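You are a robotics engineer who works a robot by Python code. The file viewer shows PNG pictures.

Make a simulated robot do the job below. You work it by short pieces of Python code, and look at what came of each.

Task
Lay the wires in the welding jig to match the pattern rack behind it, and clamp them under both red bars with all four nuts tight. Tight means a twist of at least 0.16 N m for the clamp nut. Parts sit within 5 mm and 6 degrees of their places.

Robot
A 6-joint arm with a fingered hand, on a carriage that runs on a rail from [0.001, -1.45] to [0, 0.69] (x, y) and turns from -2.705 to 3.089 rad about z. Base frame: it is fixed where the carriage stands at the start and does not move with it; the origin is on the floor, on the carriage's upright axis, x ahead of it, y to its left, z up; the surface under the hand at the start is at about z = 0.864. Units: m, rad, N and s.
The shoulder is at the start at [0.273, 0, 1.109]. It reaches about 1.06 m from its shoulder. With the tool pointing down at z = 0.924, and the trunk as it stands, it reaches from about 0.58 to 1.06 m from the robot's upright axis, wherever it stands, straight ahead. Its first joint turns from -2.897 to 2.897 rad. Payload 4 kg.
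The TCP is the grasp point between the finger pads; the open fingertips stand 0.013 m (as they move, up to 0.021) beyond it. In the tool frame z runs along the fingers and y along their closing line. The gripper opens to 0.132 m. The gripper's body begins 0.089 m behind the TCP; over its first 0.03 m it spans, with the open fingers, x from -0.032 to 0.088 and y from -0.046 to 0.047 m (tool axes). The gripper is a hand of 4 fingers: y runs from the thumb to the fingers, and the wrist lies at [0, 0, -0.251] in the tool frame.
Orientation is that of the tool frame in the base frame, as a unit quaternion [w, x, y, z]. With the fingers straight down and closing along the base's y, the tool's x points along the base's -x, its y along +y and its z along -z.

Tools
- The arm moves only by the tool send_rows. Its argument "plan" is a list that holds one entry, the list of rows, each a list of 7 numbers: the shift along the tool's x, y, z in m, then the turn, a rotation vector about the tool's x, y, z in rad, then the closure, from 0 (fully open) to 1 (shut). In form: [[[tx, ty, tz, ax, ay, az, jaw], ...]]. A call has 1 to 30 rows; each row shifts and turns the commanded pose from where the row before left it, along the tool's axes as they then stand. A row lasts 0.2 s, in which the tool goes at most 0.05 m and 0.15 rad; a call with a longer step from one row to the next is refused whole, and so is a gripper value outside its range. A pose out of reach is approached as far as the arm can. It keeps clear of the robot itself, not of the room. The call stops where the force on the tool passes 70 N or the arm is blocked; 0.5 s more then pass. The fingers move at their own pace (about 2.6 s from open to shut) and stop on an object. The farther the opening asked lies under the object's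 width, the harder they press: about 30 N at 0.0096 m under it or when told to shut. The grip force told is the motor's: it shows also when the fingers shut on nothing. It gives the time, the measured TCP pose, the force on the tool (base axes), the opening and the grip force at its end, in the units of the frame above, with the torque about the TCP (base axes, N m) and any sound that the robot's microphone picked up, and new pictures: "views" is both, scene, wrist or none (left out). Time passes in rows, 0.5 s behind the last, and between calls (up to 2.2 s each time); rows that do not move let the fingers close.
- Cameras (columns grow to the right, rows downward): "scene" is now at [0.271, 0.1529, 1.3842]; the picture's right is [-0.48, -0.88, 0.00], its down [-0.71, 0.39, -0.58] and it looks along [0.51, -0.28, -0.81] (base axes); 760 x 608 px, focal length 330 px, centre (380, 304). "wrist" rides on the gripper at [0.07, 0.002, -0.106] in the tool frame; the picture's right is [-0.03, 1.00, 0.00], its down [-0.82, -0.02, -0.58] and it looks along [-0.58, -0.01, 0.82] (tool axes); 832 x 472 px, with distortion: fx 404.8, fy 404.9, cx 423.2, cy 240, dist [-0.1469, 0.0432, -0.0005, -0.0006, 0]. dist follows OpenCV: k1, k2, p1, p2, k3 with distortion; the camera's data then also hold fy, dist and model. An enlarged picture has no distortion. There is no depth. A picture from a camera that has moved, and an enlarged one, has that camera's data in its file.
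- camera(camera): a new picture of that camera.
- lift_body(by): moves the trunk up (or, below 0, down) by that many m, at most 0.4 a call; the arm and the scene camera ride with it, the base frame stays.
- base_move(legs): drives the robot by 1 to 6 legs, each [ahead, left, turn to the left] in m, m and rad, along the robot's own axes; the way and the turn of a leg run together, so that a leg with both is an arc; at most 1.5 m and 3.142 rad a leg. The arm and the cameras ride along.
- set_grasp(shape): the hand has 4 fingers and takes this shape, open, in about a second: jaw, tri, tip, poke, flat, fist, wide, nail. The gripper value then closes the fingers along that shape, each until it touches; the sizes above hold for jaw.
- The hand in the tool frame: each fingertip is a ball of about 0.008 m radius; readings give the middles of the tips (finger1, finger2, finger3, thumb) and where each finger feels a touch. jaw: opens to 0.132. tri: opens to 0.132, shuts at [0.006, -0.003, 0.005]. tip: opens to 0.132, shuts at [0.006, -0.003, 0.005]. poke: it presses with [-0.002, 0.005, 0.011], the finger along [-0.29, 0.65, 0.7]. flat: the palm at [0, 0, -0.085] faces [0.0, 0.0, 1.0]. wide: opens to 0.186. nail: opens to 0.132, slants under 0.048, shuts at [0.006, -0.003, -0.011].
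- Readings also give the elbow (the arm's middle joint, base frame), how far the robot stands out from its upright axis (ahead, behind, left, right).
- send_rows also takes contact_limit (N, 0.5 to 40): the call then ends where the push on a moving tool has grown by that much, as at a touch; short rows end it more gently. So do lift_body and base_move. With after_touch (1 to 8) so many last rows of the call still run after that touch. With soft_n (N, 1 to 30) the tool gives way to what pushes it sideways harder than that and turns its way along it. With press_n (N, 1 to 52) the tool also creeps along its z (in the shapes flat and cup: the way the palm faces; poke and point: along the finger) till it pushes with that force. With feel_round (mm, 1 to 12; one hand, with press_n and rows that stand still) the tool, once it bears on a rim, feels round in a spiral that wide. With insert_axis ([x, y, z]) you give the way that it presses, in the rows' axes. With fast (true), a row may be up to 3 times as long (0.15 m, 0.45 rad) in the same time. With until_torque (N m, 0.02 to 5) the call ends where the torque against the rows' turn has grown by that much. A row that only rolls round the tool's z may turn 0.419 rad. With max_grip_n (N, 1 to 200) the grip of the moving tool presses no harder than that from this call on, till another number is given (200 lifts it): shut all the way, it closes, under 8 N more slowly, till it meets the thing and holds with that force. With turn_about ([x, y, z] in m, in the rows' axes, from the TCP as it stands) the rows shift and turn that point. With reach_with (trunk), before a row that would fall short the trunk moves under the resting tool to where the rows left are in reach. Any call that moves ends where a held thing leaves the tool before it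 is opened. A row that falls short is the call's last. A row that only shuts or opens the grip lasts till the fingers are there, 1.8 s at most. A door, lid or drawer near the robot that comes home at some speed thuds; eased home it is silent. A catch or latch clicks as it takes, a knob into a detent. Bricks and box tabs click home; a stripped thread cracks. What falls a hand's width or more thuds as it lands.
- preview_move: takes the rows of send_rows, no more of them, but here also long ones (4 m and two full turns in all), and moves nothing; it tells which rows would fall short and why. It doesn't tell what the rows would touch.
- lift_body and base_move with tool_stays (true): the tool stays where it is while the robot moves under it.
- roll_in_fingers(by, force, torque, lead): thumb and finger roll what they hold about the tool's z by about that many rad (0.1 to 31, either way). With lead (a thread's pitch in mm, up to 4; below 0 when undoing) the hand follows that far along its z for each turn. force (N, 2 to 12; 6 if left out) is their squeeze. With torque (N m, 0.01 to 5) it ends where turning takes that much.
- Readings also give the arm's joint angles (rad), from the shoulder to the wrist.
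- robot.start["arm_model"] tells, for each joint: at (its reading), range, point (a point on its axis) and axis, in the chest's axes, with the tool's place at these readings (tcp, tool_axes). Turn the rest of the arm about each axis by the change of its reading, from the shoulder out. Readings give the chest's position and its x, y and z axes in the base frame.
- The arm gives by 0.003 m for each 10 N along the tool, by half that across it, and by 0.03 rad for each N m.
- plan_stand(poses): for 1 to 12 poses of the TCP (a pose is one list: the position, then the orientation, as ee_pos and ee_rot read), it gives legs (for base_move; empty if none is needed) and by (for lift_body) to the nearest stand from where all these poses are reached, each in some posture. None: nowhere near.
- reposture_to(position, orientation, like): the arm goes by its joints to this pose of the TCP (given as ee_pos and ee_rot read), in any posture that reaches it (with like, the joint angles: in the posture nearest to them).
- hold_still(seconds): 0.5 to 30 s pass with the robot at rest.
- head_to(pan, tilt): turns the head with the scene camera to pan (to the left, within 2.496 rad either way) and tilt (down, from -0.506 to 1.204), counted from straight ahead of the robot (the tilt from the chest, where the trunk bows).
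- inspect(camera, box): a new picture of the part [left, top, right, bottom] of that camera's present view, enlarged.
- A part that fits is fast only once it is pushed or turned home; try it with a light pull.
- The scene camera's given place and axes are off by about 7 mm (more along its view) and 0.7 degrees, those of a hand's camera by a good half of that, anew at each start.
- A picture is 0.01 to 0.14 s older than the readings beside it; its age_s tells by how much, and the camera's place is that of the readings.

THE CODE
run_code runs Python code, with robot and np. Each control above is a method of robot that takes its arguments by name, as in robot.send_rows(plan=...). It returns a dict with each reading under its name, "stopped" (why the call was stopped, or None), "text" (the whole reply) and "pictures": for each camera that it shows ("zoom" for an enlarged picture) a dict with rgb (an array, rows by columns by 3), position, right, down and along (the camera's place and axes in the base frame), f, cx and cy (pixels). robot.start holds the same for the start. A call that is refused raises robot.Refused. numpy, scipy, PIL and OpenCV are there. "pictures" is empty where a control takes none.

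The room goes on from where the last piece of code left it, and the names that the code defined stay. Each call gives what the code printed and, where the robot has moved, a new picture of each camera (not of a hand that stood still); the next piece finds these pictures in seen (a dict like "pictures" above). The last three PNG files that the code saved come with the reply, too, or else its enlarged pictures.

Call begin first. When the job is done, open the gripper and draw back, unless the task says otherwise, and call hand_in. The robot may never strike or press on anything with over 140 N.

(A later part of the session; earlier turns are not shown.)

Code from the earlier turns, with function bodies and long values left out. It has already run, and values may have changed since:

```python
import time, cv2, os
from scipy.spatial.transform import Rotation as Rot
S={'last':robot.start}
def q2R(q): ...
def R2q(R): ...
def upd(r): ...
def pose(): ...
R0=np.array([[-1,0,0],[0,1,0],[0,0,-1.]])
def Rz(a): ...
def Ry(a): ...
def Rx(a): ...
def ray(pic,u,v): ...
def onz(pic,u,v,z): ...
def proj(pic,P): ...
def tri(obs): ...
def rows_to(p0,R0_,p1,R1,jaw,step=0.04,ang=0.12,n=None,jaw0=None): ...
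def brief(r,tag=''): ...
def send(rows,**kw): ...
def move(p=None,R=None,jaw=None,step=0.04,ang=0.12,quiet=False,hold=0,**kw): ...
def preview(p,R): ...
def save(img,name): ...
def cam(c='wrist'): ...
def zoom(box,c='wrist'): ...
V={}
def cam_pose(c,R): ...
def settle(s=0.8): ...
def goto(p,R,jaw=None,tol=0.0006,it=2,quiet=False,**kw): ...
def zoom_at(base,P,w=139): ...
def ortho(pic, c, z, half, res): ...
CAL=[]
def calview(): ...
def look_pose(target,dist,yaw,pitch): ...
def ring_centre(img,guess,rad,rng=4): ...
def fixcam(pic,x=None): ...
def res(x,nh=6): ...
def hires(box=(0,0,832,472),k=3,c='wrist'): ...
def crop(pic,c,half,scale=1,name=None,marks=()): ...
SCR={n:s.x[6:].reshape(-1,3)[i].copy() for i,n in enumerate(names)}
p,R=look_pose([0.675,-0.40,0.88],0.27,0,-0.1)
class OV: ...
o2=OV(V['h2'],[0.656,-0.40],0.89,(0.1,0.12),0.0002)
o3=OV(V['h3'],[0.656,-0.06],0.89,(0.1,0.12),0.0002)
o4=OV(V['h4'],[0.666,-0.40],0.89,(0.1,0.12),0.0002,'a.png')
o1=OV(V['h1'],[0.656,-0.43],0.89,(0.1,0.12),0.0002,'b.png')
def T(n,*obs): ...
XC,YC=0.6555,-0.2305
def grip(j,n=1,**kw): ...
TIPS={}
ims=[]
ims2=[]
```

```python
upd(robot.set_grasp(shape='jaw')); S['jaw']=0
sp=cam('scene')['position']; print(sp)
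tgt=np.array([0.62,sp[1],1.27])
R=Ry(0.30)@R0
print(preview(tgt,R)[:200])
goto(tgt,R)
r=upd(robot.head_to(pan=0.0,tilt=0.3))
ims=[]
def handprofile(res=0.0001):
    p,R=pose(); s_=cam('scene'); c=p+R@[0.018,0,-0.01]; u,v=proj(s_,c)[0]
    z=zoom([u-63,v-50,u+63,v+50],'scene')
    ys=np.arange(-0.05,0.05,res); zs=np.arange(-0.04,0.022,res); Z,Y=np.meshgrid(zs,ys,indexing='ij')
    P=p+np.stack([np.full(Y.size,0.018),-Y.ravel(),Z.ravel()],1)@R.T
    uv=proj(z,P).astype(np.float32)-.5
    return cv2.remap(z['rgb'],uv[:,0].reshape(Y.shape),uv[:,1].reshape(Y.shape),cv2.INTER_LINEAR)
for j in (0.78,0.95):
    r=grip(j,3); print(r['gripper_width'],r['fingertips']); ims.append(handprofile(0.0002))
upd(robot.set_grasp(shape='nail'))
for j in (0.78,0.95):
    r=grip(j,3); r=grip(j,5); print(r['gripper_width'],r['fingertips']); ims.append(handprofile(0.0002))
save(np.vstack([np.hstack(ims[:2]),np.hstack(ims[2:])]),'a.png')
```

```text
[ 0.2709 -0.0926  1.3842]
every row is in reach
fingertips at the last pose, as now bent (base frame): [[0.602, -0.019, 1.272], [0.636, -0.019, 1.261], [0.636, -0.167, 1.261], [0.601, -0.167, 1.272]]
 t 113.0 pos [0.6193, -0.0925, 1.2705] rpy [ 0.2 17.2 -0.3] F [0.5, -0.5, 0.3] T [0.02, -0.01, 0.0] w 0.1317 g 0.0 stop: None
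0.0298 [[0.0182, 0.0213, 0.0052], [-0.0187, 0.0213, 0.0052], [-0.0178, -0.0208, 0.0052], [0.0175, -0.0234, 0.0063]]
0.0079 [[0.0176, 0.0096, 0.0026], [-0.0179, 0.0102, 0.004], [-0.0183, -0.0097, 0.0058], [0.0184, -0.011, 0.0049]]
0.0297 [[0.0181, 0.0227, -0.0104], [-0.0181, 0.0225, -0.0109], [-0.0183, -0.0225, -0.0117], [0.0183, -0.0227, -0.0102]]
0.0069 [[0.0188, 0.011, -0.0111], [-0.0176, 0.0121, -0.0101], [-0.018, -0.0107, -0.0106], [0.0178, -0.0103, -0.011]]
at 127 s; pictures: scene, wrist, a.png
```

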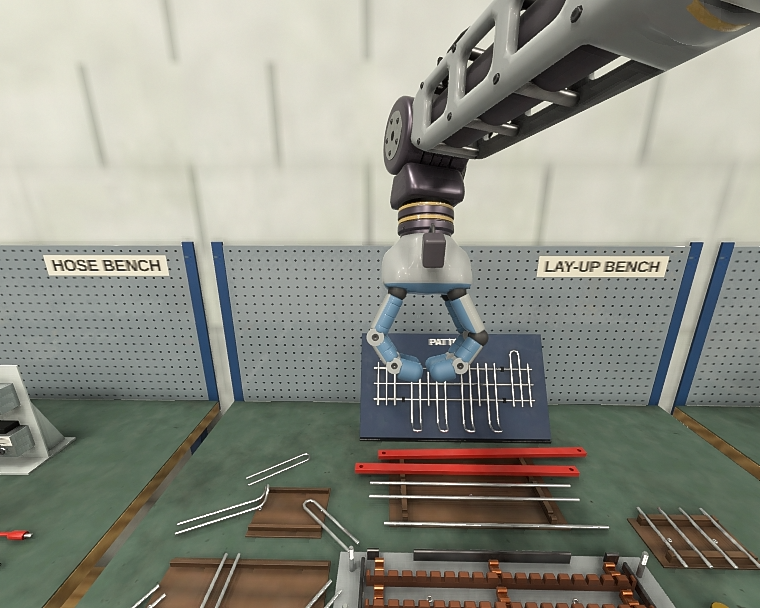

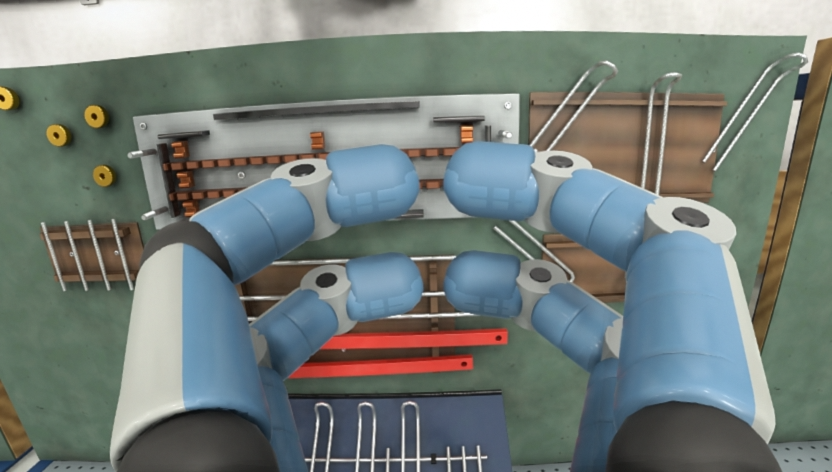

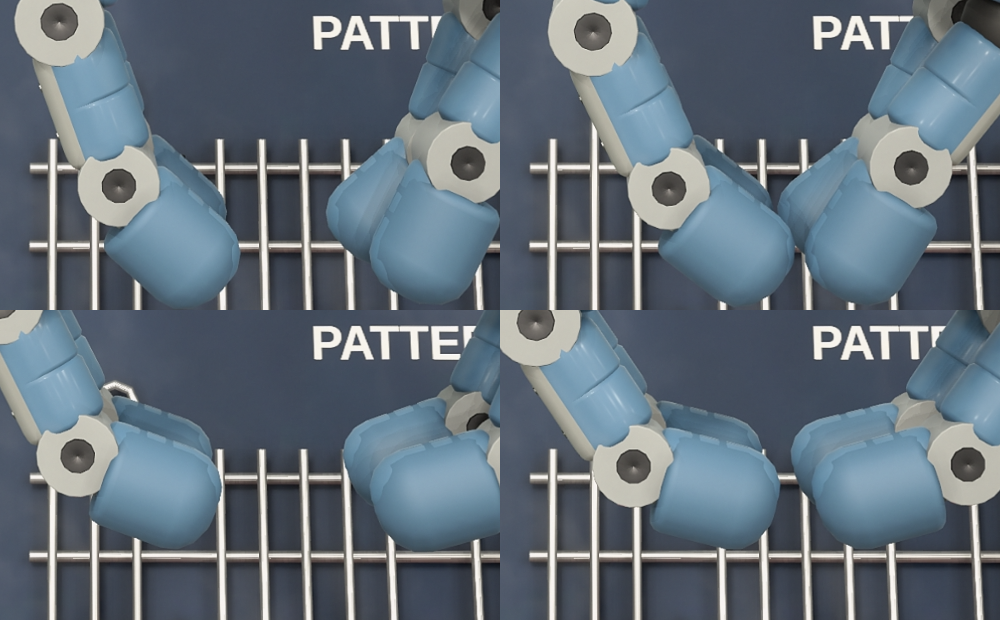

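```python
upd(robot.set_grasp(shape='wide')); S['jaw']=0
r=upd(robot.head_to(pan=-0.35,tilt=0.9))
p,R=look_pose([0.85,-0.23,0.88],0.36,0,0.0); print(p,preview(p,R)[:100])
goto(p,R); settle(); V['r1']=hires((100,0,740,360),3)
p,R=look_pose([0.85,-0.23,0.88],0.36,0,0.55); print(p,preview(p,R)[:100])
goto(p,R); settle(); V['r2']=hires((100,0,740,360),3)
r1=OV(V['r1'],[0.85,-0.23],0.885,(0.13,0.30),0.0004,'a.png')
r2=OV(V['r2'],[0.85,-0.23],0.885,(0.13,0.30),0.0004,'b.png')
```

```text
[ 0.7122 -0.2272  1.0679] every row is in reach
fingertips at the last pose, as now bent (base frame): [[0.695, -0.126, 1.079]
 t 132.1 pos [0.7123, -0.2278, 1.0668] rpy [ 0.2 -0.2 -0.1] F [-0.4, 0.1, 0.2] T [0.02, -0.02, 0.0] w 0.1854 g 0.1 stop: None
[ 0.8307 -0.2272  1.1122] every row is in reach
fingertips at the last pose, as now bent (base frame): [[0.823, -0.125, 1.132]
 t 135.9 pos [0.8293, -0.227, 1.1122] rpy [-0.1 31.7 -0.4] F [-0.4, -0.6, -0.3] T [-0.02, 0.0, -0.02] w 0.1854 g 0.0 stop: None
at 137 s; pictures: scene, wrist, a.png, b.png
```

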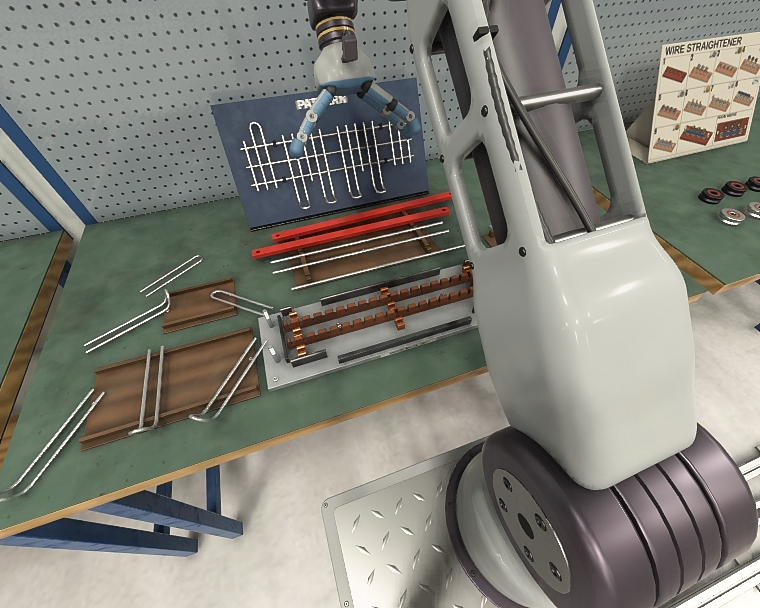

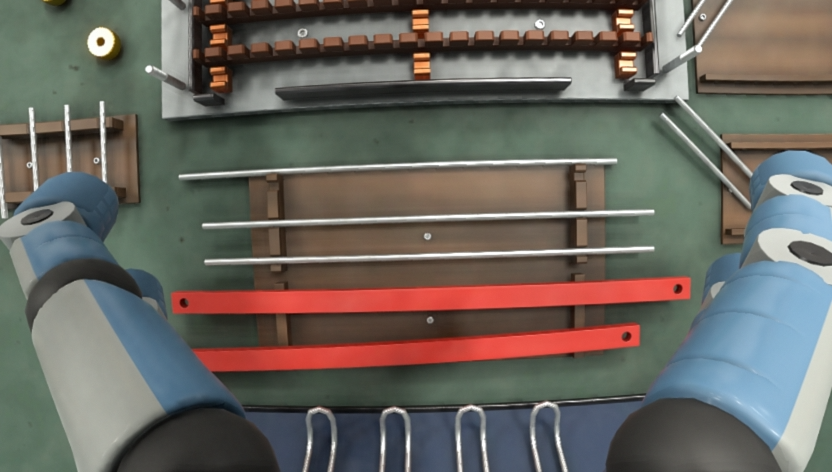

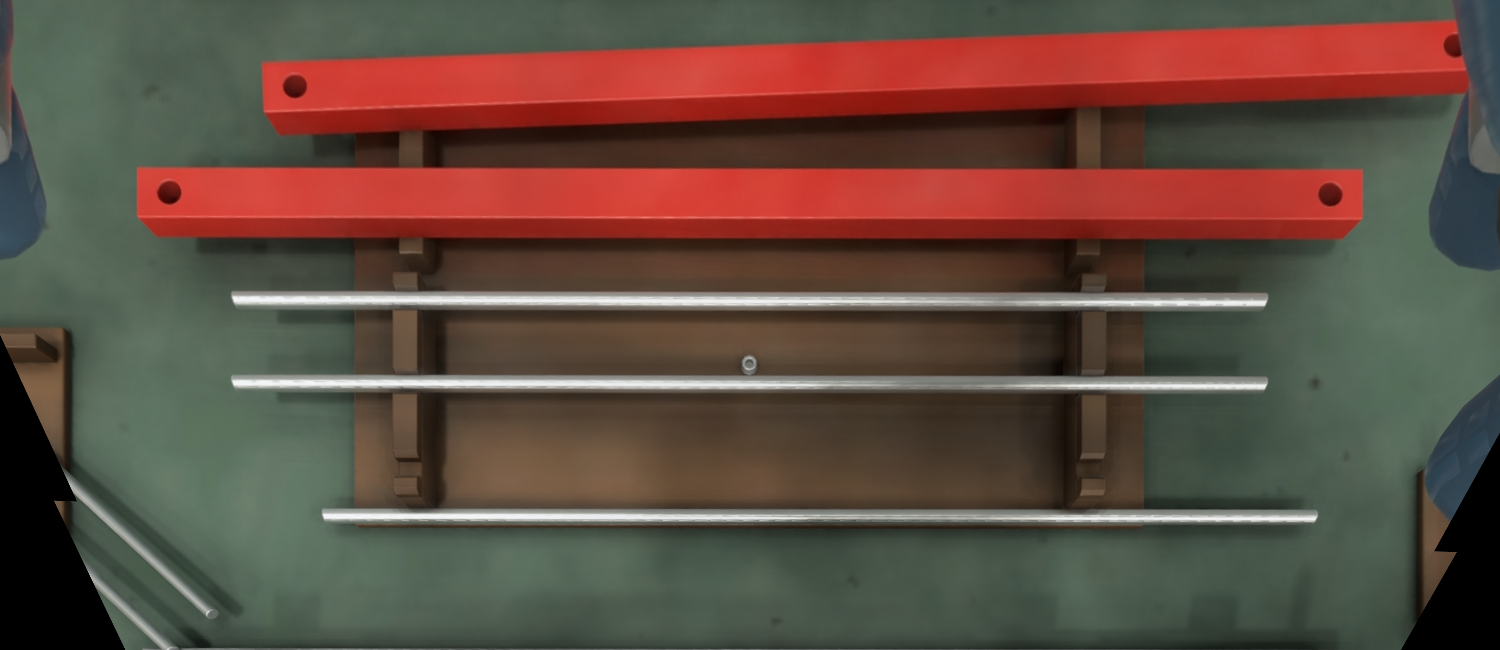

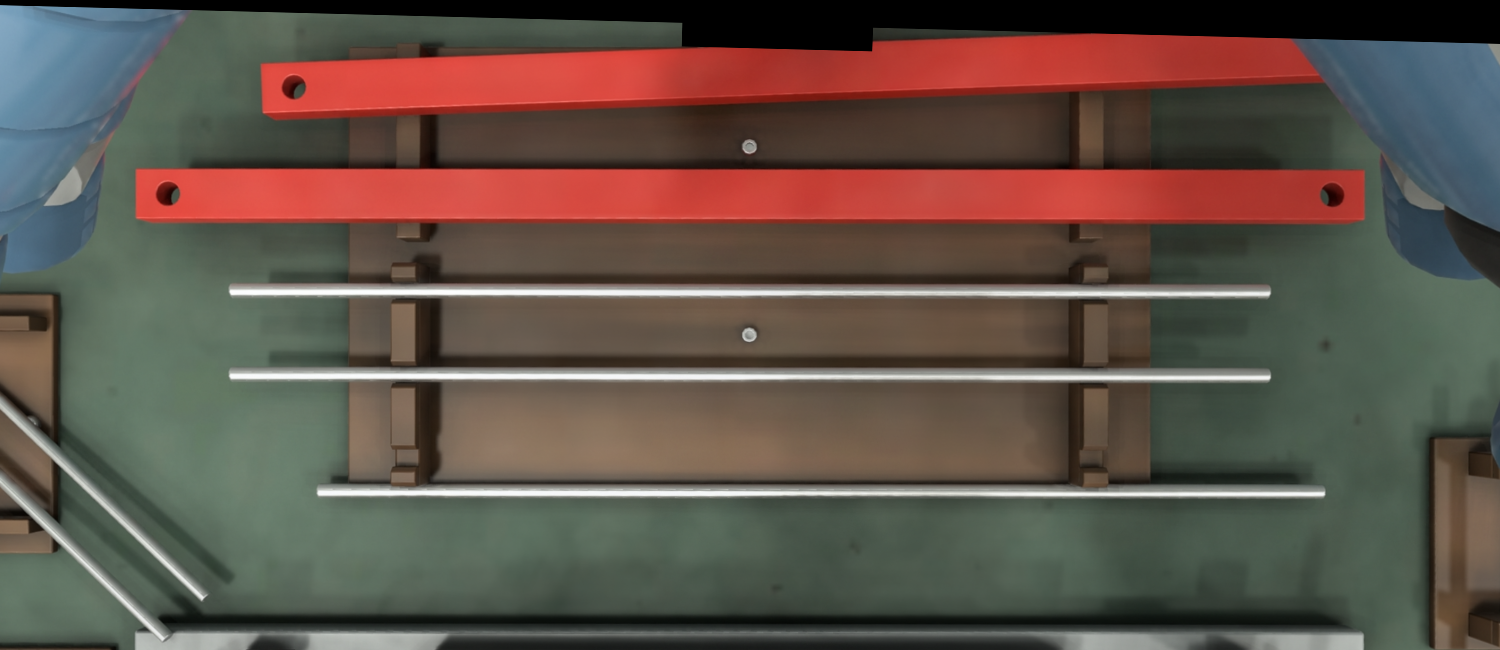

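```python
RL=[]
for n,a,b,c,d in [('far',(232,299),(229,290),(1268,301),(1271,291)),('mid',(232,382),(229,374),(1268,384),(1271,375)),('near',(322,515),(317,491),(1318,517),(1325,492))]:
    L=T(n+' L',r1.o(*a),r2.o(*b)); Rr=T(n+' R',r1.o(*c),r2.o(*d)); print('  len',np.linalg.norm(L-Rr),'mid',(L+Rr)/2); RL.append((L,Rr))
b1L=T('bar1 holeL',r1.o(169,192),r2.o(167.5,194)); b1R=T('bar1 holeR',r1.o(1330,194),r2.o(1332,195)); print(np.linalg.norm(b1L-b1R))
b2L=T('bar2 holeL',r1.o(295,86),r2.o(293.5,87)); print(r1.at(1456,45,b2L[2]))
T('bar1 corner',r1.o(137,168),r2.o(136,170));T('bar1 corner',r1.o(137,217),r2.o(136,219))
print('bar1 bottom', [r1.at(155,236,z) for z in (0.876,0.875,0.874,0.873,0.872)])
T('tray screw',r1.o(749,364),r2.o(749,334))
T('speck',r1.o(1315,383),r2.o(1325,345));T('speck',r1.o(776,621),r2.o(777,587))
T('tray corner',r1.o(1143,524),r2.o(1150,484))
T('tray rib top',r1.o(405,340),r2.o(403,332))
```

```text
far L [ 0.8646 -0.0187  0.8795] [0.2 0.2]
far R [ 0.8642 -0.4418  0.8789] [0.2 0.2]
  len 0.42317138680359373 mid [ 0.8644 -0.2302  0.8792]
mid L [ 0.8305 -0.0189  0.8799] [0.2 0.2]
mid R [ 0.8301 -0.4416  0.8793] [0.2 0.2]
  len 0.4226337455679157 mid [ 0.8303 -0.2302  0.8796]
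near L [ 0.7816 -0.049   0.8684] [0.1 0.1]
near R [ 0.7811 -0.4711  0.8676] [0.2 0.2]
  len 0.4221513886032032 mid [ 0.7813 -0.2601  0.868 ]
bar1 holeL [0.9022 0.0018 0.8862] [0.3 0.3]
bar1 holeR [ 0.9019 -0.4619  0.8857] [0.4 0.4]
0.4637155663208684
bar2 holeL [ 0.945  -0.0481  0.8857] [0.3 0.3]
[ 0.9613 -0.5117  0.8857]
bar1 corner [0.9117 0.0145 0.8862] [0.2 0.2]
bar1 corner [0.8922 0.0145 0.8862] [0.2 0.2]
bar1 bottom [array([0.8932, 0.0153, 0.876 ]), array([0.894 , 0.0162, 0.875 ]), array([0.8949, 0.017 , 0.874 ]), array([0.8957, 0.0178, 0.873 ]), array([0.8965, 0.0186, 0.872 ])]
tray screw [ 0.8474 -0.2297  0.8654] [0. 0.]
speck [ 0.843  -0.4763  0.8596] [0.3 0.3]
speck [ 0.7394 -0.2416  0.8599] [0.2 0.2]
tray corner [ 0.7831 -0.403   0.8564] [0.1 0.1]
tray rib top [ 0.8475 -0.0895  0.88  ] [0.2 0.2]
at 137 s; pictures: none, as the robot has not moved
```

```python
upd(robot.set_grasp(shape='jaw')); S['jaw']=0
def RY(d): return Rz(np.radians(d))@R0
def jw(w): return float(np.clip(1-w/0.132,0,1))
goto([0.72,-0.23,1.05],RY(-45),jaw=jw(0.026),quiet=True)
goto([XC,YC+0.011,0.925],RY(-90))
def touch(dz,lim=3,step=0.002,**kw):
    p,R=pose(); n=int(np.ceil(abs(dz)/step)); rows=rows_to(p,R,p+[0,0,-dz],R,S['jaw'],n=n)
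    r=send(rows,contact_limit=lim,**kw); brief(r,'touch'); return r
r=touch(0.022,2.5,0.001)
print(r['text'])
```

```text
t 144.9 pos [0.6559, -0.2183, 0.9265] rpy [ -0.   -0.2 -89.8] F [-0.2, -0.2, -0.5] T [0.01, -0.02, 0.04] w 0.0251 g 0.1 stop: None
touch t 148.7 pos [0.6566, -0.2181, 0.9106] rpy [ -0.   -0.2 -89.8] F [-0.2, 0.0, 0.5] T [0.01, 0.03, -0.01] w 0.0257 g 0.0 stop: stopped in row 17: the force on the tool changed by as much as was asked; the commanded pose now lies on the row's line, as far along as the tool got
t: 148.7
ee_pos: [0.6566, -0.2181, 0.9106]
ee_rot: [0.001, 0.706, 0.708, -0.001]
contact_force: [-0.2, 0.0, 0.5]
wrist_torque: [0.01, 0.03, -0.01]
gripper_width: 0.0257
grasp_force: 0.0
shape: jaw
fingertips: [[0.0177, 0.021, 0.0049], [-0.0178, 0.02, 0.0055], [-0.0182, -0.0203, 0.0043], [0.0186, -0.0211, 0.0046]]
joint angles: [-0.068, 0.375, 0.0, 2.344, -0.003, 0.421, 0.072]
elbow: [0.465, -0.2303, 1.4883]
joints allow a turn about the tool's z of: [2.967, -2.967]
trunk travel left (down, up): [-0.425, 0.203]
robot x, y, heading: [-0.0009, -0.2443, 0.002]
stands out: [0.715, 0.3, 1.167, 1.434]
chest position: [0.2735, -0.246, 1.1092]
chest axes: [[1.0, 0.0037, 0.0], [-0.0037, 1.0, 0.0], [0.0, 0.0, 1.0]]
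head pan, tilt: [-0.349, 0.899]
stopped in row 17: the force on the tool changed by as much as was asked; the commanded pose now lies on the row's line, as far along as the tool got
at 149 s; pictures: scene, wrist
```

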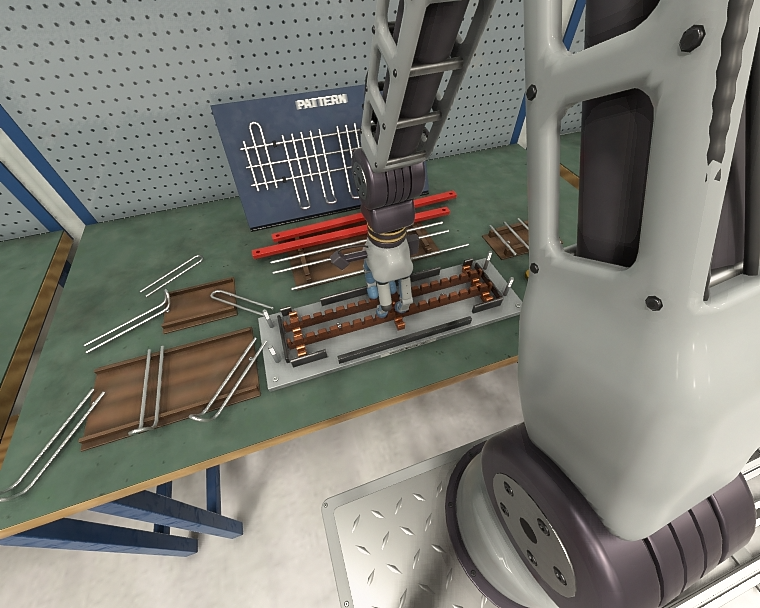

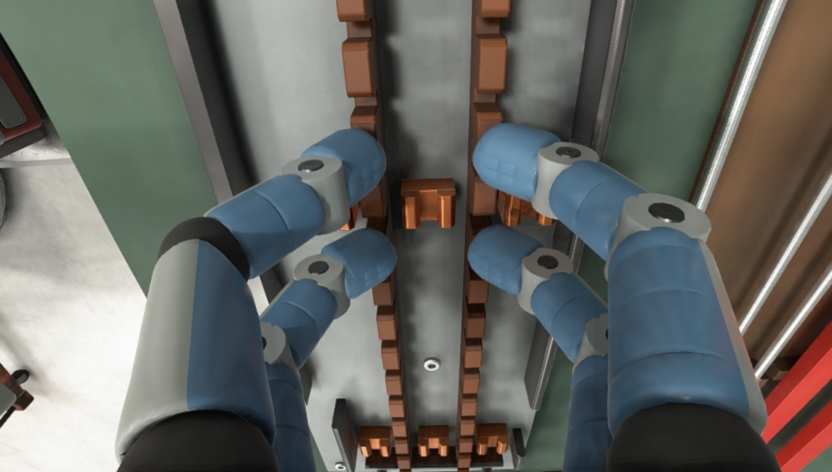

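```python
def dmove(d,hold=3,jaw=None,**kw):
    p,R=pose(); jaw=S['jaw'] if jaw is None else jaw
    rows=rows_to(p,R,p+np.array(d,float),R,jaw,step=kw.pop('step',0.01))+[[0,0,0,0,0,0,float(jaw)]]*hold
    return send(rows,**kw)
def show(r,tag=''):
    print(tag,'pos',r['ee_pos'],'meanF',r.get('mean force'),'T',r['wrist_torque'],'w',r['gripper_width'],'g',r['grasp_force'],{k:v for k,v in r.items() if 'touch' in k or 'sound' in k or 'heard' in k},r['stopped'])
for i in range(3):
    r=dmove([0,0,-0.0007],4); show(r)
print(r['text'])
r=dmove([0,0,0.003],4); show(r)
r=dmove([0,0,0.05],2); show(r)
```

```text
pos [0.6557, -0.2169, 0.9109] meanF [-0.14, -0.56, 2.35] T [0.01, 0.02, -0.02] w 0.026 g 0.1 {'touch': [[0.0194, 0.0197, 0.0144], None, [-0.0204, -0.0197, 0.0135], [0.0186, -0.0239, 0.014]]} None
 pos [0.6575, -0.2173, 0.9121] meanF [-1.02, 0.7, 3.2] T [-0.03, 0.03, 0.0] w 0.0271 g 0.1 {'touch': [[0.0183, 0.0205, 0.0149], [-0.0193, 0.0202, 0.0145], [-0.02, -0.0217, 0.0137], None]} None
 pos [0.6573, -0.2173, 0.9123] meanF [-1.0, 0.13, 6.01] T [-0.1, 0.09, -0.02] w 0.0277 g 0.1 {'touch': [[0.0213, 0.0204, 0.0134], None, [-0.0195, -0.0209, 0.0145], None]} None
t: 152.9
ee_pos: [0.6573, -0.2173, 0.9123]
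ee_rot: [0.0, 0.707, 0.708, -0.002]
contact_force: [-1.3, 0.0, 5.9]
mean force: [-1.0, 0.13, 6.01]
wrist_torque: [-0.1, 0.09, -0.02]
gripper_width: 0.0277
grasp_force: 0.1
shape: jaw
fingertips: [[0.0177, 0.021, 0.0049], [-0.0182, 0.0205, 0.0045], [-0.0182, -0.0203, 0.0043], [0.0187, -0.0206, 0.0055]]
touch: [[0.0213, 0.0204, 0.0134], -, [-0.0195, -0.0209, 0.0145], -]
joint angles: [-0.072, 0.379, 0.0, 2.339, -0.007, 0.428, 0.08]
elbow: [0.467, -0.2311, 1.4908]
joints allow a turn about the tool's z of: [2.793, -2.967]
trunk travel left (down, up): [-0.425, 0.203]
robot x, y, heading: [-0.0009, -0.2443, 0.002]
stands out: [0.717, 0.3, 1.167, 1.434]
chest position: [0.2733, -0.246, 1.1093]
chest axes: [[1.0, 0.0037, 0.0001], [-0.0037, 1.0, 0.0], [-0.0001, 0.0, 1.0]]
head pan, tilt: [-0.349, 0.899]
 pos [0.655, -0.2186, 0.9107] meanF [0.1, -0.11, 0.0] T [0.02, -0.01, -0.01] w 0.0263 g 0.1 {} None
 pos [0.6551, -0.2182, 0.9618] meanF [-0.02, -0.16, 0.31] T [0.0, 0.02, 0.0] w 0.0263 g 0.1 {} None
at 156 s; pictures: scene, wrist
```

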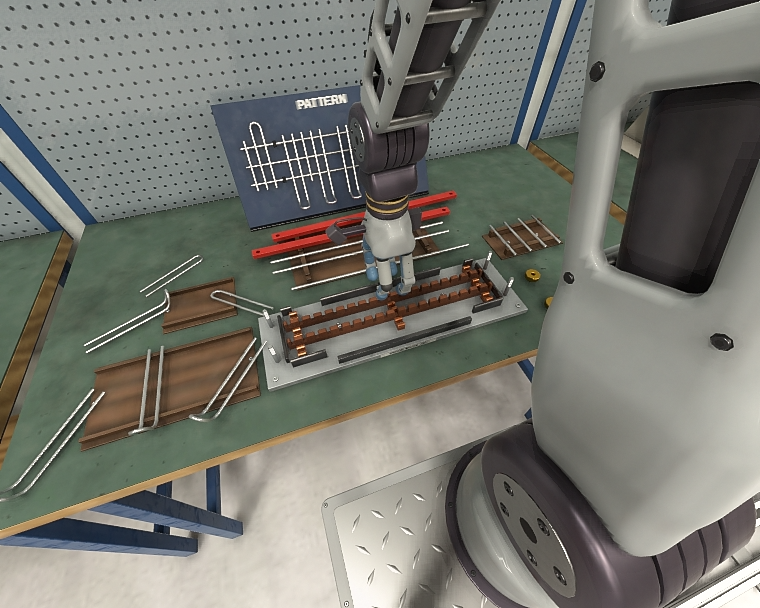

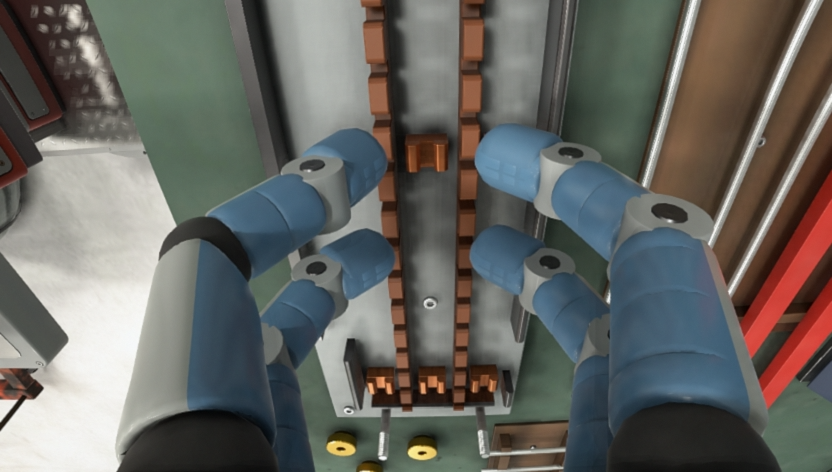

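```python
EST={'p':pose()[0],'R':pose()[1]}
def est_update(pt,Rt,g):
    p,R=pose()
    EST['p']=pt+g*(p-pt); EST['R']=Rt@Rot.from_rotvec(g*Rot.from_matrix(Rt.T@R).as_rotvec()).as_matrix()
def est_reset(): EST['p'],EST['R']=pose()
def mv(p=None,R=None,jaw=None,step=0.03,ang=0.10,hold=3,g=None,quiet=False,tag='',**kw):
    p0,Rc=EST['p'],EST['R']
    p=p0.copy() if p is None else np.array(p,float); R=Rc if R is None else R
    jaw=S['jaw'] if jaw is None else jaw
    rows=rows_to(p0,Rc,p,R,jaw,step,ang)+[[0,0,0,0,0,0,float(jaw)]]*hold
    for i in range(0,len(rows),30):
        r=send(rows[i:i+30],**kw)
        if r['stopped']: break
    d=np.linalg.norm(p-p0)+0.2*np.linalg.norm(Rot.from_matrix(Rc.T@R).as_rotvec())
    if r['stopped'] or np.linalg.norm(pose()[0]-p)>0.004: est_reset()
    else: est_update(p,R,g if g is not None else (0.6 if d>0.08 else 0.25))
    if not quiet or r['stopped']: st(r,tag)
    return r
def st(r,tag=''):
    e=Rot.from_matrix(EST['R']@R0.T).as_euler('xyz',degrees=True)
    extra={k:v for k,v in r.items() if k in('touch',) or 'sound' in k or 'heard' in k or 'micro' in k}
    print(tag,'est',np.round(EST['p'],4),'rpy',np.round(e,1),'rd',r['ee_pos'],'F',r.get('mean force',r['contact_force']),'T',r['wrist_torque'],'w',r['gripper_width'],'g',r['grasp_force'],extra if extra else '',r['stopped'] or '')
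def go(p,R=None,jaw=None,**kw):
    q=kw.pop('quiet',False); R=EST['R'] if R is None else R
    r=mv(p,R,jaw,quiet=True,**kw)
    if r['stopped']: return r
    r=mv(p,R,jaw,quiet=q,**kw); return r
def rel(d,**kw): return mv(EST['p']+np.array(d,float),**kw)
# camera pose from my filtered tool pose
Ms=[];ps=[]
for d in CAL:
    b=fixcam(d['base']); p_,R_=np.array(d['r']['ee_pos']),q2R(d['r']['ee_rot'])
    Ms.append(R_.T@np.stack([b['right'],b['down'],b['along']],1)); ps.append(R_.T@(b['position']-p_))
CM=Rot.from_matrix(np.array(Ms)).mean().as_matrix(); CP=np.mean(ps,0); print(CP,np.std(ps,0),CM.T)
def withpose(pic,p,R):
    q=dict(pic); M=R@CM; q['position']=p+R@CP; q['right'],q['down'],q['along']=M[:,0],M[:,1],M[:,2]; return q
def wcam(): return withpose(cam(),EST['p'],EST['R'])
def wzoom(box): return withpose(zoom(box),EST['p'],EST['R'])
def whires(box,k=3): return withpose(hires(box,k),EST['p'],EST['R'])
def overlay(pic,segs=(),pts=(),name='a.png',col=(255,0,255)):
    im=np.ascontiguousarray(pic['rgb']).copy()
    for sg in segs:
        a,b=np.array(sg[0],float),np.array(sg[1],float); P=a+np.linspace(0,1,30)[:,None]*(b-a)
        ok=((P-pic['position'])@pic['along'])>0.02
        c_=(P-pic['position']); ok&=np.hypot(c_@pic['right'],c_@pic['down'])<1.5*(c_@pic['along'])
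        if ok.sum()<2: continue
        uv=proj(pic,P[ok])-.5
        cv2.polylines(im,[np.round(uv*16).astype(np.int32)],False,sg[2] if len(sg)>2 else col,1,cv2.LINE_AA,4)
    for P in pts:
        u,v=proj(pic,P)[0]-.5; cv2.drawMarker(im,(int(round(u)),int(round(v))),(0,255,255),cv2.MARKER_CROSS,11,1)
    if name: save(im,name)
    return im
go([0.831,-0.2305,0.96],RY(-90),jaw=jw(0.02),quiet=True)
go([0.831,-0.2305,0.905],RY(-90))
z=whires((280,0,580,472),2)
overlay(z,[([0.831,0,0.8795],[0.831,-0.45,0.8795])],[[0.831,-0.4410,0.8795]]);
```

```text
[ 0.0689 -0.0006 -0.1093] [0.0011 0.0014 0.001 ] [[-0.0328  0.9995 -0.0031]
 [-0.8178 -0.0286 -0.5747]
 [-0.5745 -0.0163  0.8183]]
 est [ 0.8312 -0.2306  0.905 ] rpy [  0.   -0.  -90.1] rd [0.8319, -0.2307, 0.9049] F [-0.07, -0.05, 0.36] T [-0.04, 0.02, -0.03] w 0.0198 g 0.1
at 162 s; pictures: scene, wrist, a.png
```

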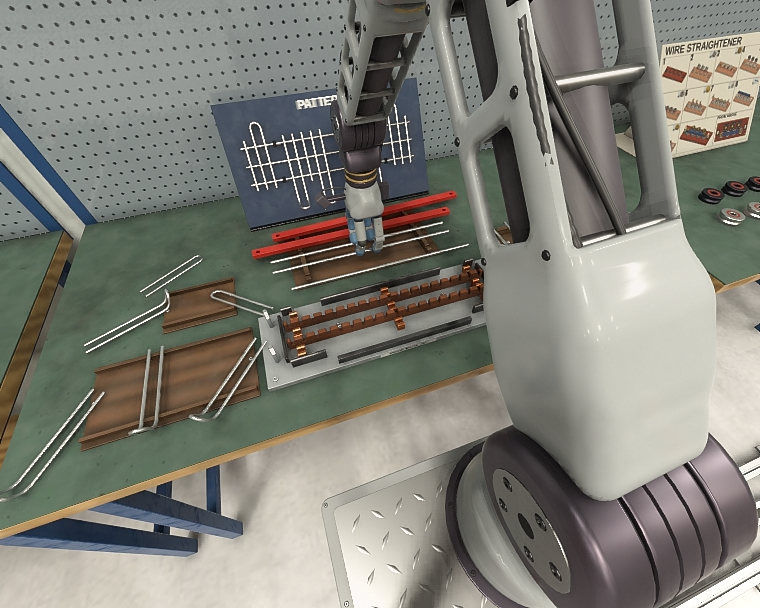

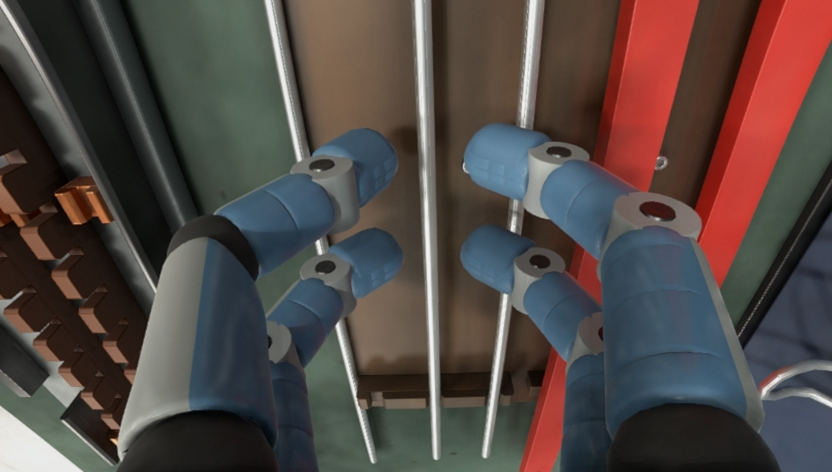

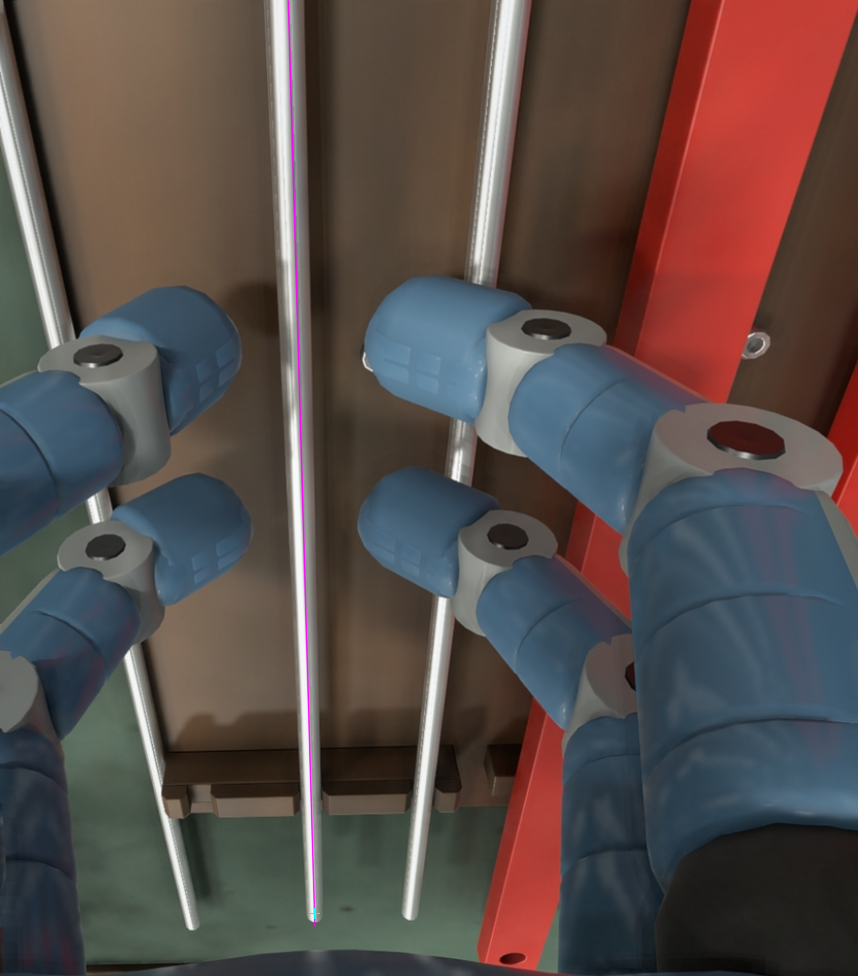

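```python
r=mv([0.8300,-0.2303,0.886],RY(-90),step=0.005,contact_limit=5)
def close(f=8,j=1.0,n=4):
    r=send([[0,0,0,0,0,0,float(j)]]*n,max_grip_n=f); st(r,'close'); print(r['fingertips']); return r
r=close(8)
r=rel([0,0,0.012],step=0.004)
print(r['fingertips'])
z=wzoom((330,100,530,300))
```

```text
est [ 0.8303 -0.2304  0.8863] rpy [  0.   -0.  -90.1] rd [0.8312, -0.2305, 0.8872] F [0.0, 0.12, -0.16] T [0.0, -0.01, 0.0] w 0.0198 g 0.0  
close est [ 0.8303 -0.2304  0.8863] rpy [  0.   -0.  -90.1] rd [0.8316, -0.2305, 0.8877] F [0.52, 0.06, 0.62] T [-0.01, -0.01, 0.05] w 0.0013 g 7.9 {'touch': [[0.0178, 0.0015, 0.0077], [-0.018, 0.0029, 0.0069], [-0.0182, -0.0034, 0.0064], [0.0184, -0.0034, 0.0074]]} 
[[0.0184, 0.0077, 0.0055], [-0.0177, 0.0077, 0.0051], [-0.017, -0.0075, 0.0044], [0.0177, -0.0082, 0.0047]]
 est [ 0.8304 -0.2306  0.8986] rpy [  0.   -0.  -90.2] rd [0.8305, -0.2314, 0.8995] F [-0.03, 0.66, 0.06] T [0.0, 0.0, 0.01] w 0.0 g 8.0  
[[0.0187, 0.002, 0.0041], [-0.0177, 0.0029, 0.0045], [-0.0181, -0.0054, 0.0034], [0.0185, -0.0058, 0.0036]]
at 166 s; pictures: scene, wrist, 305_zoom.png
```

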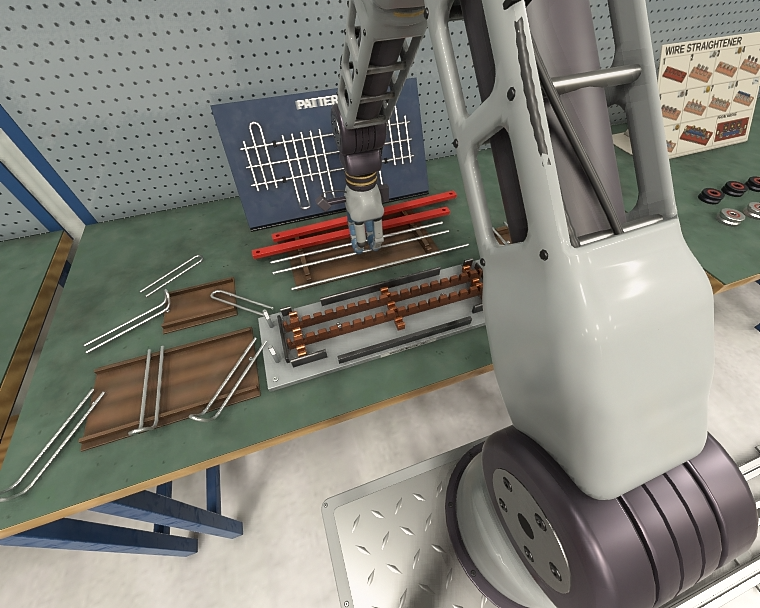

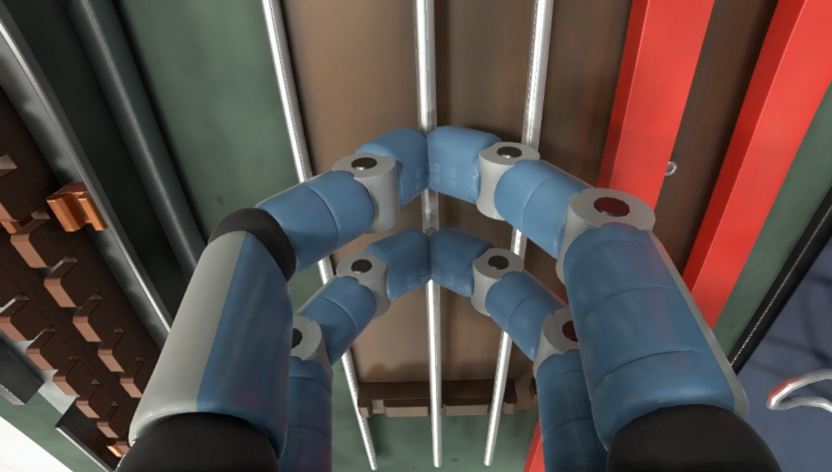

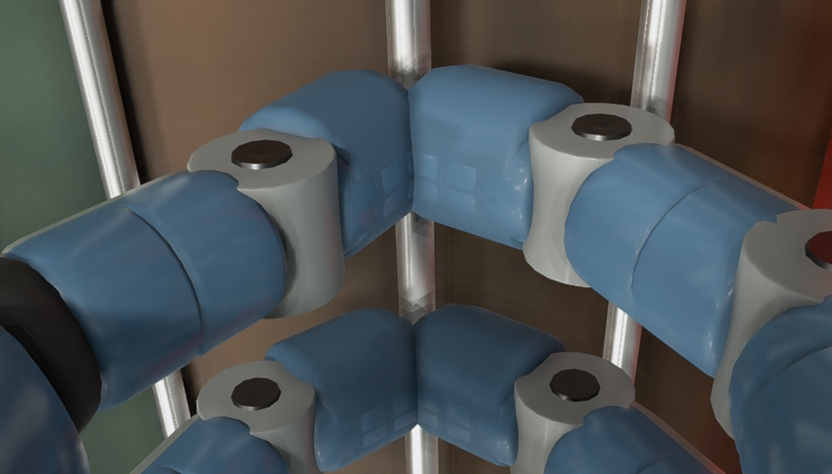

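```python
r=mv(jaw=jw(0.018),hold=3)
r=mv([0.8302,-0.2303,0.8828],RY(-90),step=0.005,contact_limit=5)
r=close(5,n=6)
r=rel([0,0,0.008],step=0.004)
print(r['fingertips'])
for i in range(3):
    r=settle(2); st(r); print(r['fingertips'])
z=wzoom((330,100,530,300))
```

```text
est [ 0.8304 -0.2308  0.8988] rpy [  0.   -0.  -90.3] rd [0.8306, -0.2314, 0.8995] F [-0.02, -0.11, 0.08] T [-0.03, 0.0, -0.01] w 0.0176 g 0.0  
 est [ 0.8301 -0.2303  0.8827] rpy [ -0.  -0. -90.] rd [0.8299, -0.2304, 0.8823] F [-0.58, 0.38, 0.46] T [0.03, 0.03, 0.03] w 0.0176 g 0.0  
close est [ 0.8301 -0.2303  0.8827] rpy [ -0.  -0. -90.] rd [0.8299, -0.2304, 0.8824] F [-0.06, 0.03, 0.28] T [-0.02, 0.02, -0.04] w 0.0001 g 4.8 {'touch': [[0.0179, 0.0034, 0.0032], [-0.0184, 0.0043, 0.0043], [-0.0179, -0.0023, 0.0039], [0.0183, -0.0025, 0.0041]]} 
[[0.0189, 0.0086, 0.0058], [-0.0178, 0.0104, 0.0055], [-0.0181, -0.0073, 0.0063], [0.0178, -0.008, 0.0048]]
 est [ 0.8305 -0.2303  0.8908] rpy [ -0.   -0.  -89.9] rd [0.8317, -0.2302, 0.8912] F [-0.34, -0.21, -0.81] T [0.0, -0.03, 0.01] w 0.0001 g 5.1 {'touch': [[0.0185, 0.0025, 0.004], [-0.0193, 0.0049, 0.0044], [-0.0184, -0.0015, 0.0038], [0.0186, -0.0021, 0.0041]]} 
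[[0.0189, 0.0086, 0.0058], [-0.0178, 0.0104, 0.0055], [-0.0181, -0.0073, 0.0063], [0.0179, -0.0086, 0.0055]]
 est [ 0.8305 -0.2303  0.8908] rpy [ -0.   -0.  -89.9] rd [0.8316, -0.2302, 0.891] F [-0.04, 0.14, -0.76] T [0.0, -0.04, 0.02] w 0.0001 g 5.0 {'touch': [[0.018, 0.0027, 0.0048], [-0.0186, 0.0041, 0.0037], [-0.0182, -0.0014, 0.0039], [0.0191, -0.002, 0.0038]]} 
[[0.0189, 0.0086, 0.0058], [-0.0178, 0.0104, 0.0055], [-0.0181, -0.0073, 0.0063], [0.0179, -0.0086, 0.0055]]
 est [ 0.8305 -0.2303  0.8908] rpy [ -0.   -0.  -89.9] rd [0.8316, -0.2302, 0.8911] F [0.1, 0.0, -1.07] T [-0.01, 0.0, 0.0] w 0.0001 g 5.0 {'touch': [[0.018, 0.0032, 0.0054], [-0.02, 0.0036, 0.0045], [-0.0183, -0.0022, 0.0039], [0.019, -0.0017, 0.0038]]} 
[[0.0189, 0.0086, 0.0058], [-0.0178, 0.0104, 0.0055], [-0.0181, -0.0073, 0.0063], [0.0179, -0.0086, 0.0055]]
 est [ 0.8305 -0.2303  0.8908] rpy [ -0.   -0.  -89.9] rd [0.8316, -0.2302, 0.8911] F [-0.03, -0.1, -0.67] T [0.01, 0.03, 0.01] w 0.0001 g 4.5 {'touch': [[0.0189, 0.0033, 0.0044], [-0.019, 0.0038, 0.0039], [-0.0179, -0.0014, 0.0036], [0.0194, -0.0016, 0.0038]]} 
[[0.0189, 0.0086, 0.0058], [-0.0178, 0.0104, 0.0055], [-0.0181, -0.0073, 0.0063], [0.0179, -0.0086, 0.0055]]
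at 179 s; pictures: scene, wrist, 314_zoom.png
```

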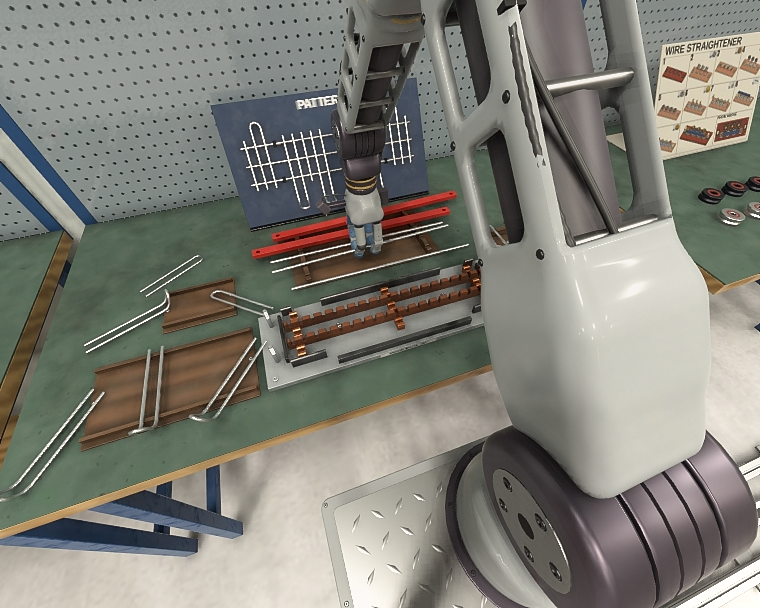

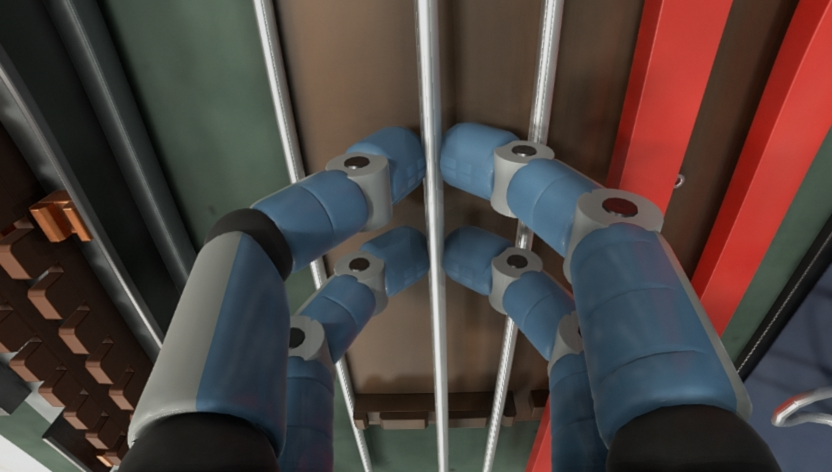

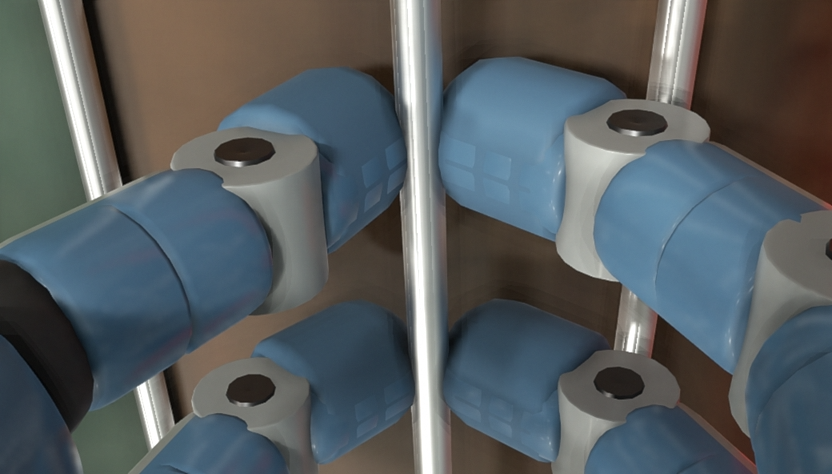

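```python
rel([0,0,0.055],step=0.015,quiet=True)
go([XC-0.001,YC,0.945],RY(-90),step=0.025,quiet=True)
go([XC-0.001,YC,0.914],RY(-90),step=0.006)
z=whires((330,0,540,472),4)
def tplane(pic,zt,xr=(-0.17,0.06),yr=(-0.03,0.03),res=0.0002):
    # view in the tool frame on plane z=zt : rows = x from xr[1] down, cols = y
    p,R=EST['p'],EST['R']
    xs=np.arange(xr[1],xr[0],-res);ys=np.arange(yr[0],yr[1],res);X,Y=np.meshgrid(xs,ys,indexing='ij')
    uv=proj(pic,p+np.stack([X.ravel(),Y.ravel(),np.full(X.size,zt)],1)@R.T).astype(np.float32)-.5
    return cv2.remap(np.ascontiguousarray(pic['rgb']),uv[:,0].reshape(X.shape),uv[:,1].reshape(X.shape),cv2.INTER_LINEAR),xs,ys
im=overlay(z,[([XC,0,0.884],[XC,-0.45,0.884]),([XC-0.02,0,0.896],[XC-0.02,-0.45,0.896],(0,255,0)),([XC+0.02,0,0.896],[XC+0.02,-0.45,0.896],(0,255,0))],[SCR['sMR']],name=None)
print(im.shape); h=im.shape[0]//2
save(np.hstack([im[:h,100:700],im[h:2*h,100:700]]),'a.png')
s_=cam('scene'); 
zs=[zoom([u-40,v-32,u+40,v+32],'scene')['rgb'] for u,v in proj(s_,[[XC,YC+0.2,0.895],[XC,YC-0.2,0.895]])]
save(np.hstack(zs)[::1,::1],'b.png')
```

```text
est [ 0.6544 -0.2301  0.9138] rpy [  0.    0.1 -90. ] rd [0.654, -0.2289, 0.9134] F [-0.16, 0.12, -1.05] T [-0.04, 0.01, -0.03] w 0.0001 g 4.7 {'touch': [[0.0175, 0.0032, 0.0041], [-0.0177, 0.0032, 0.0026], [-0.0185, -0.0019, 0.0034], [0.0177, -0.0019, 0.0043]]} 
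(1982, 923, 3)
at 187 s; pictures: scene, wrist, a.png, b.png
```

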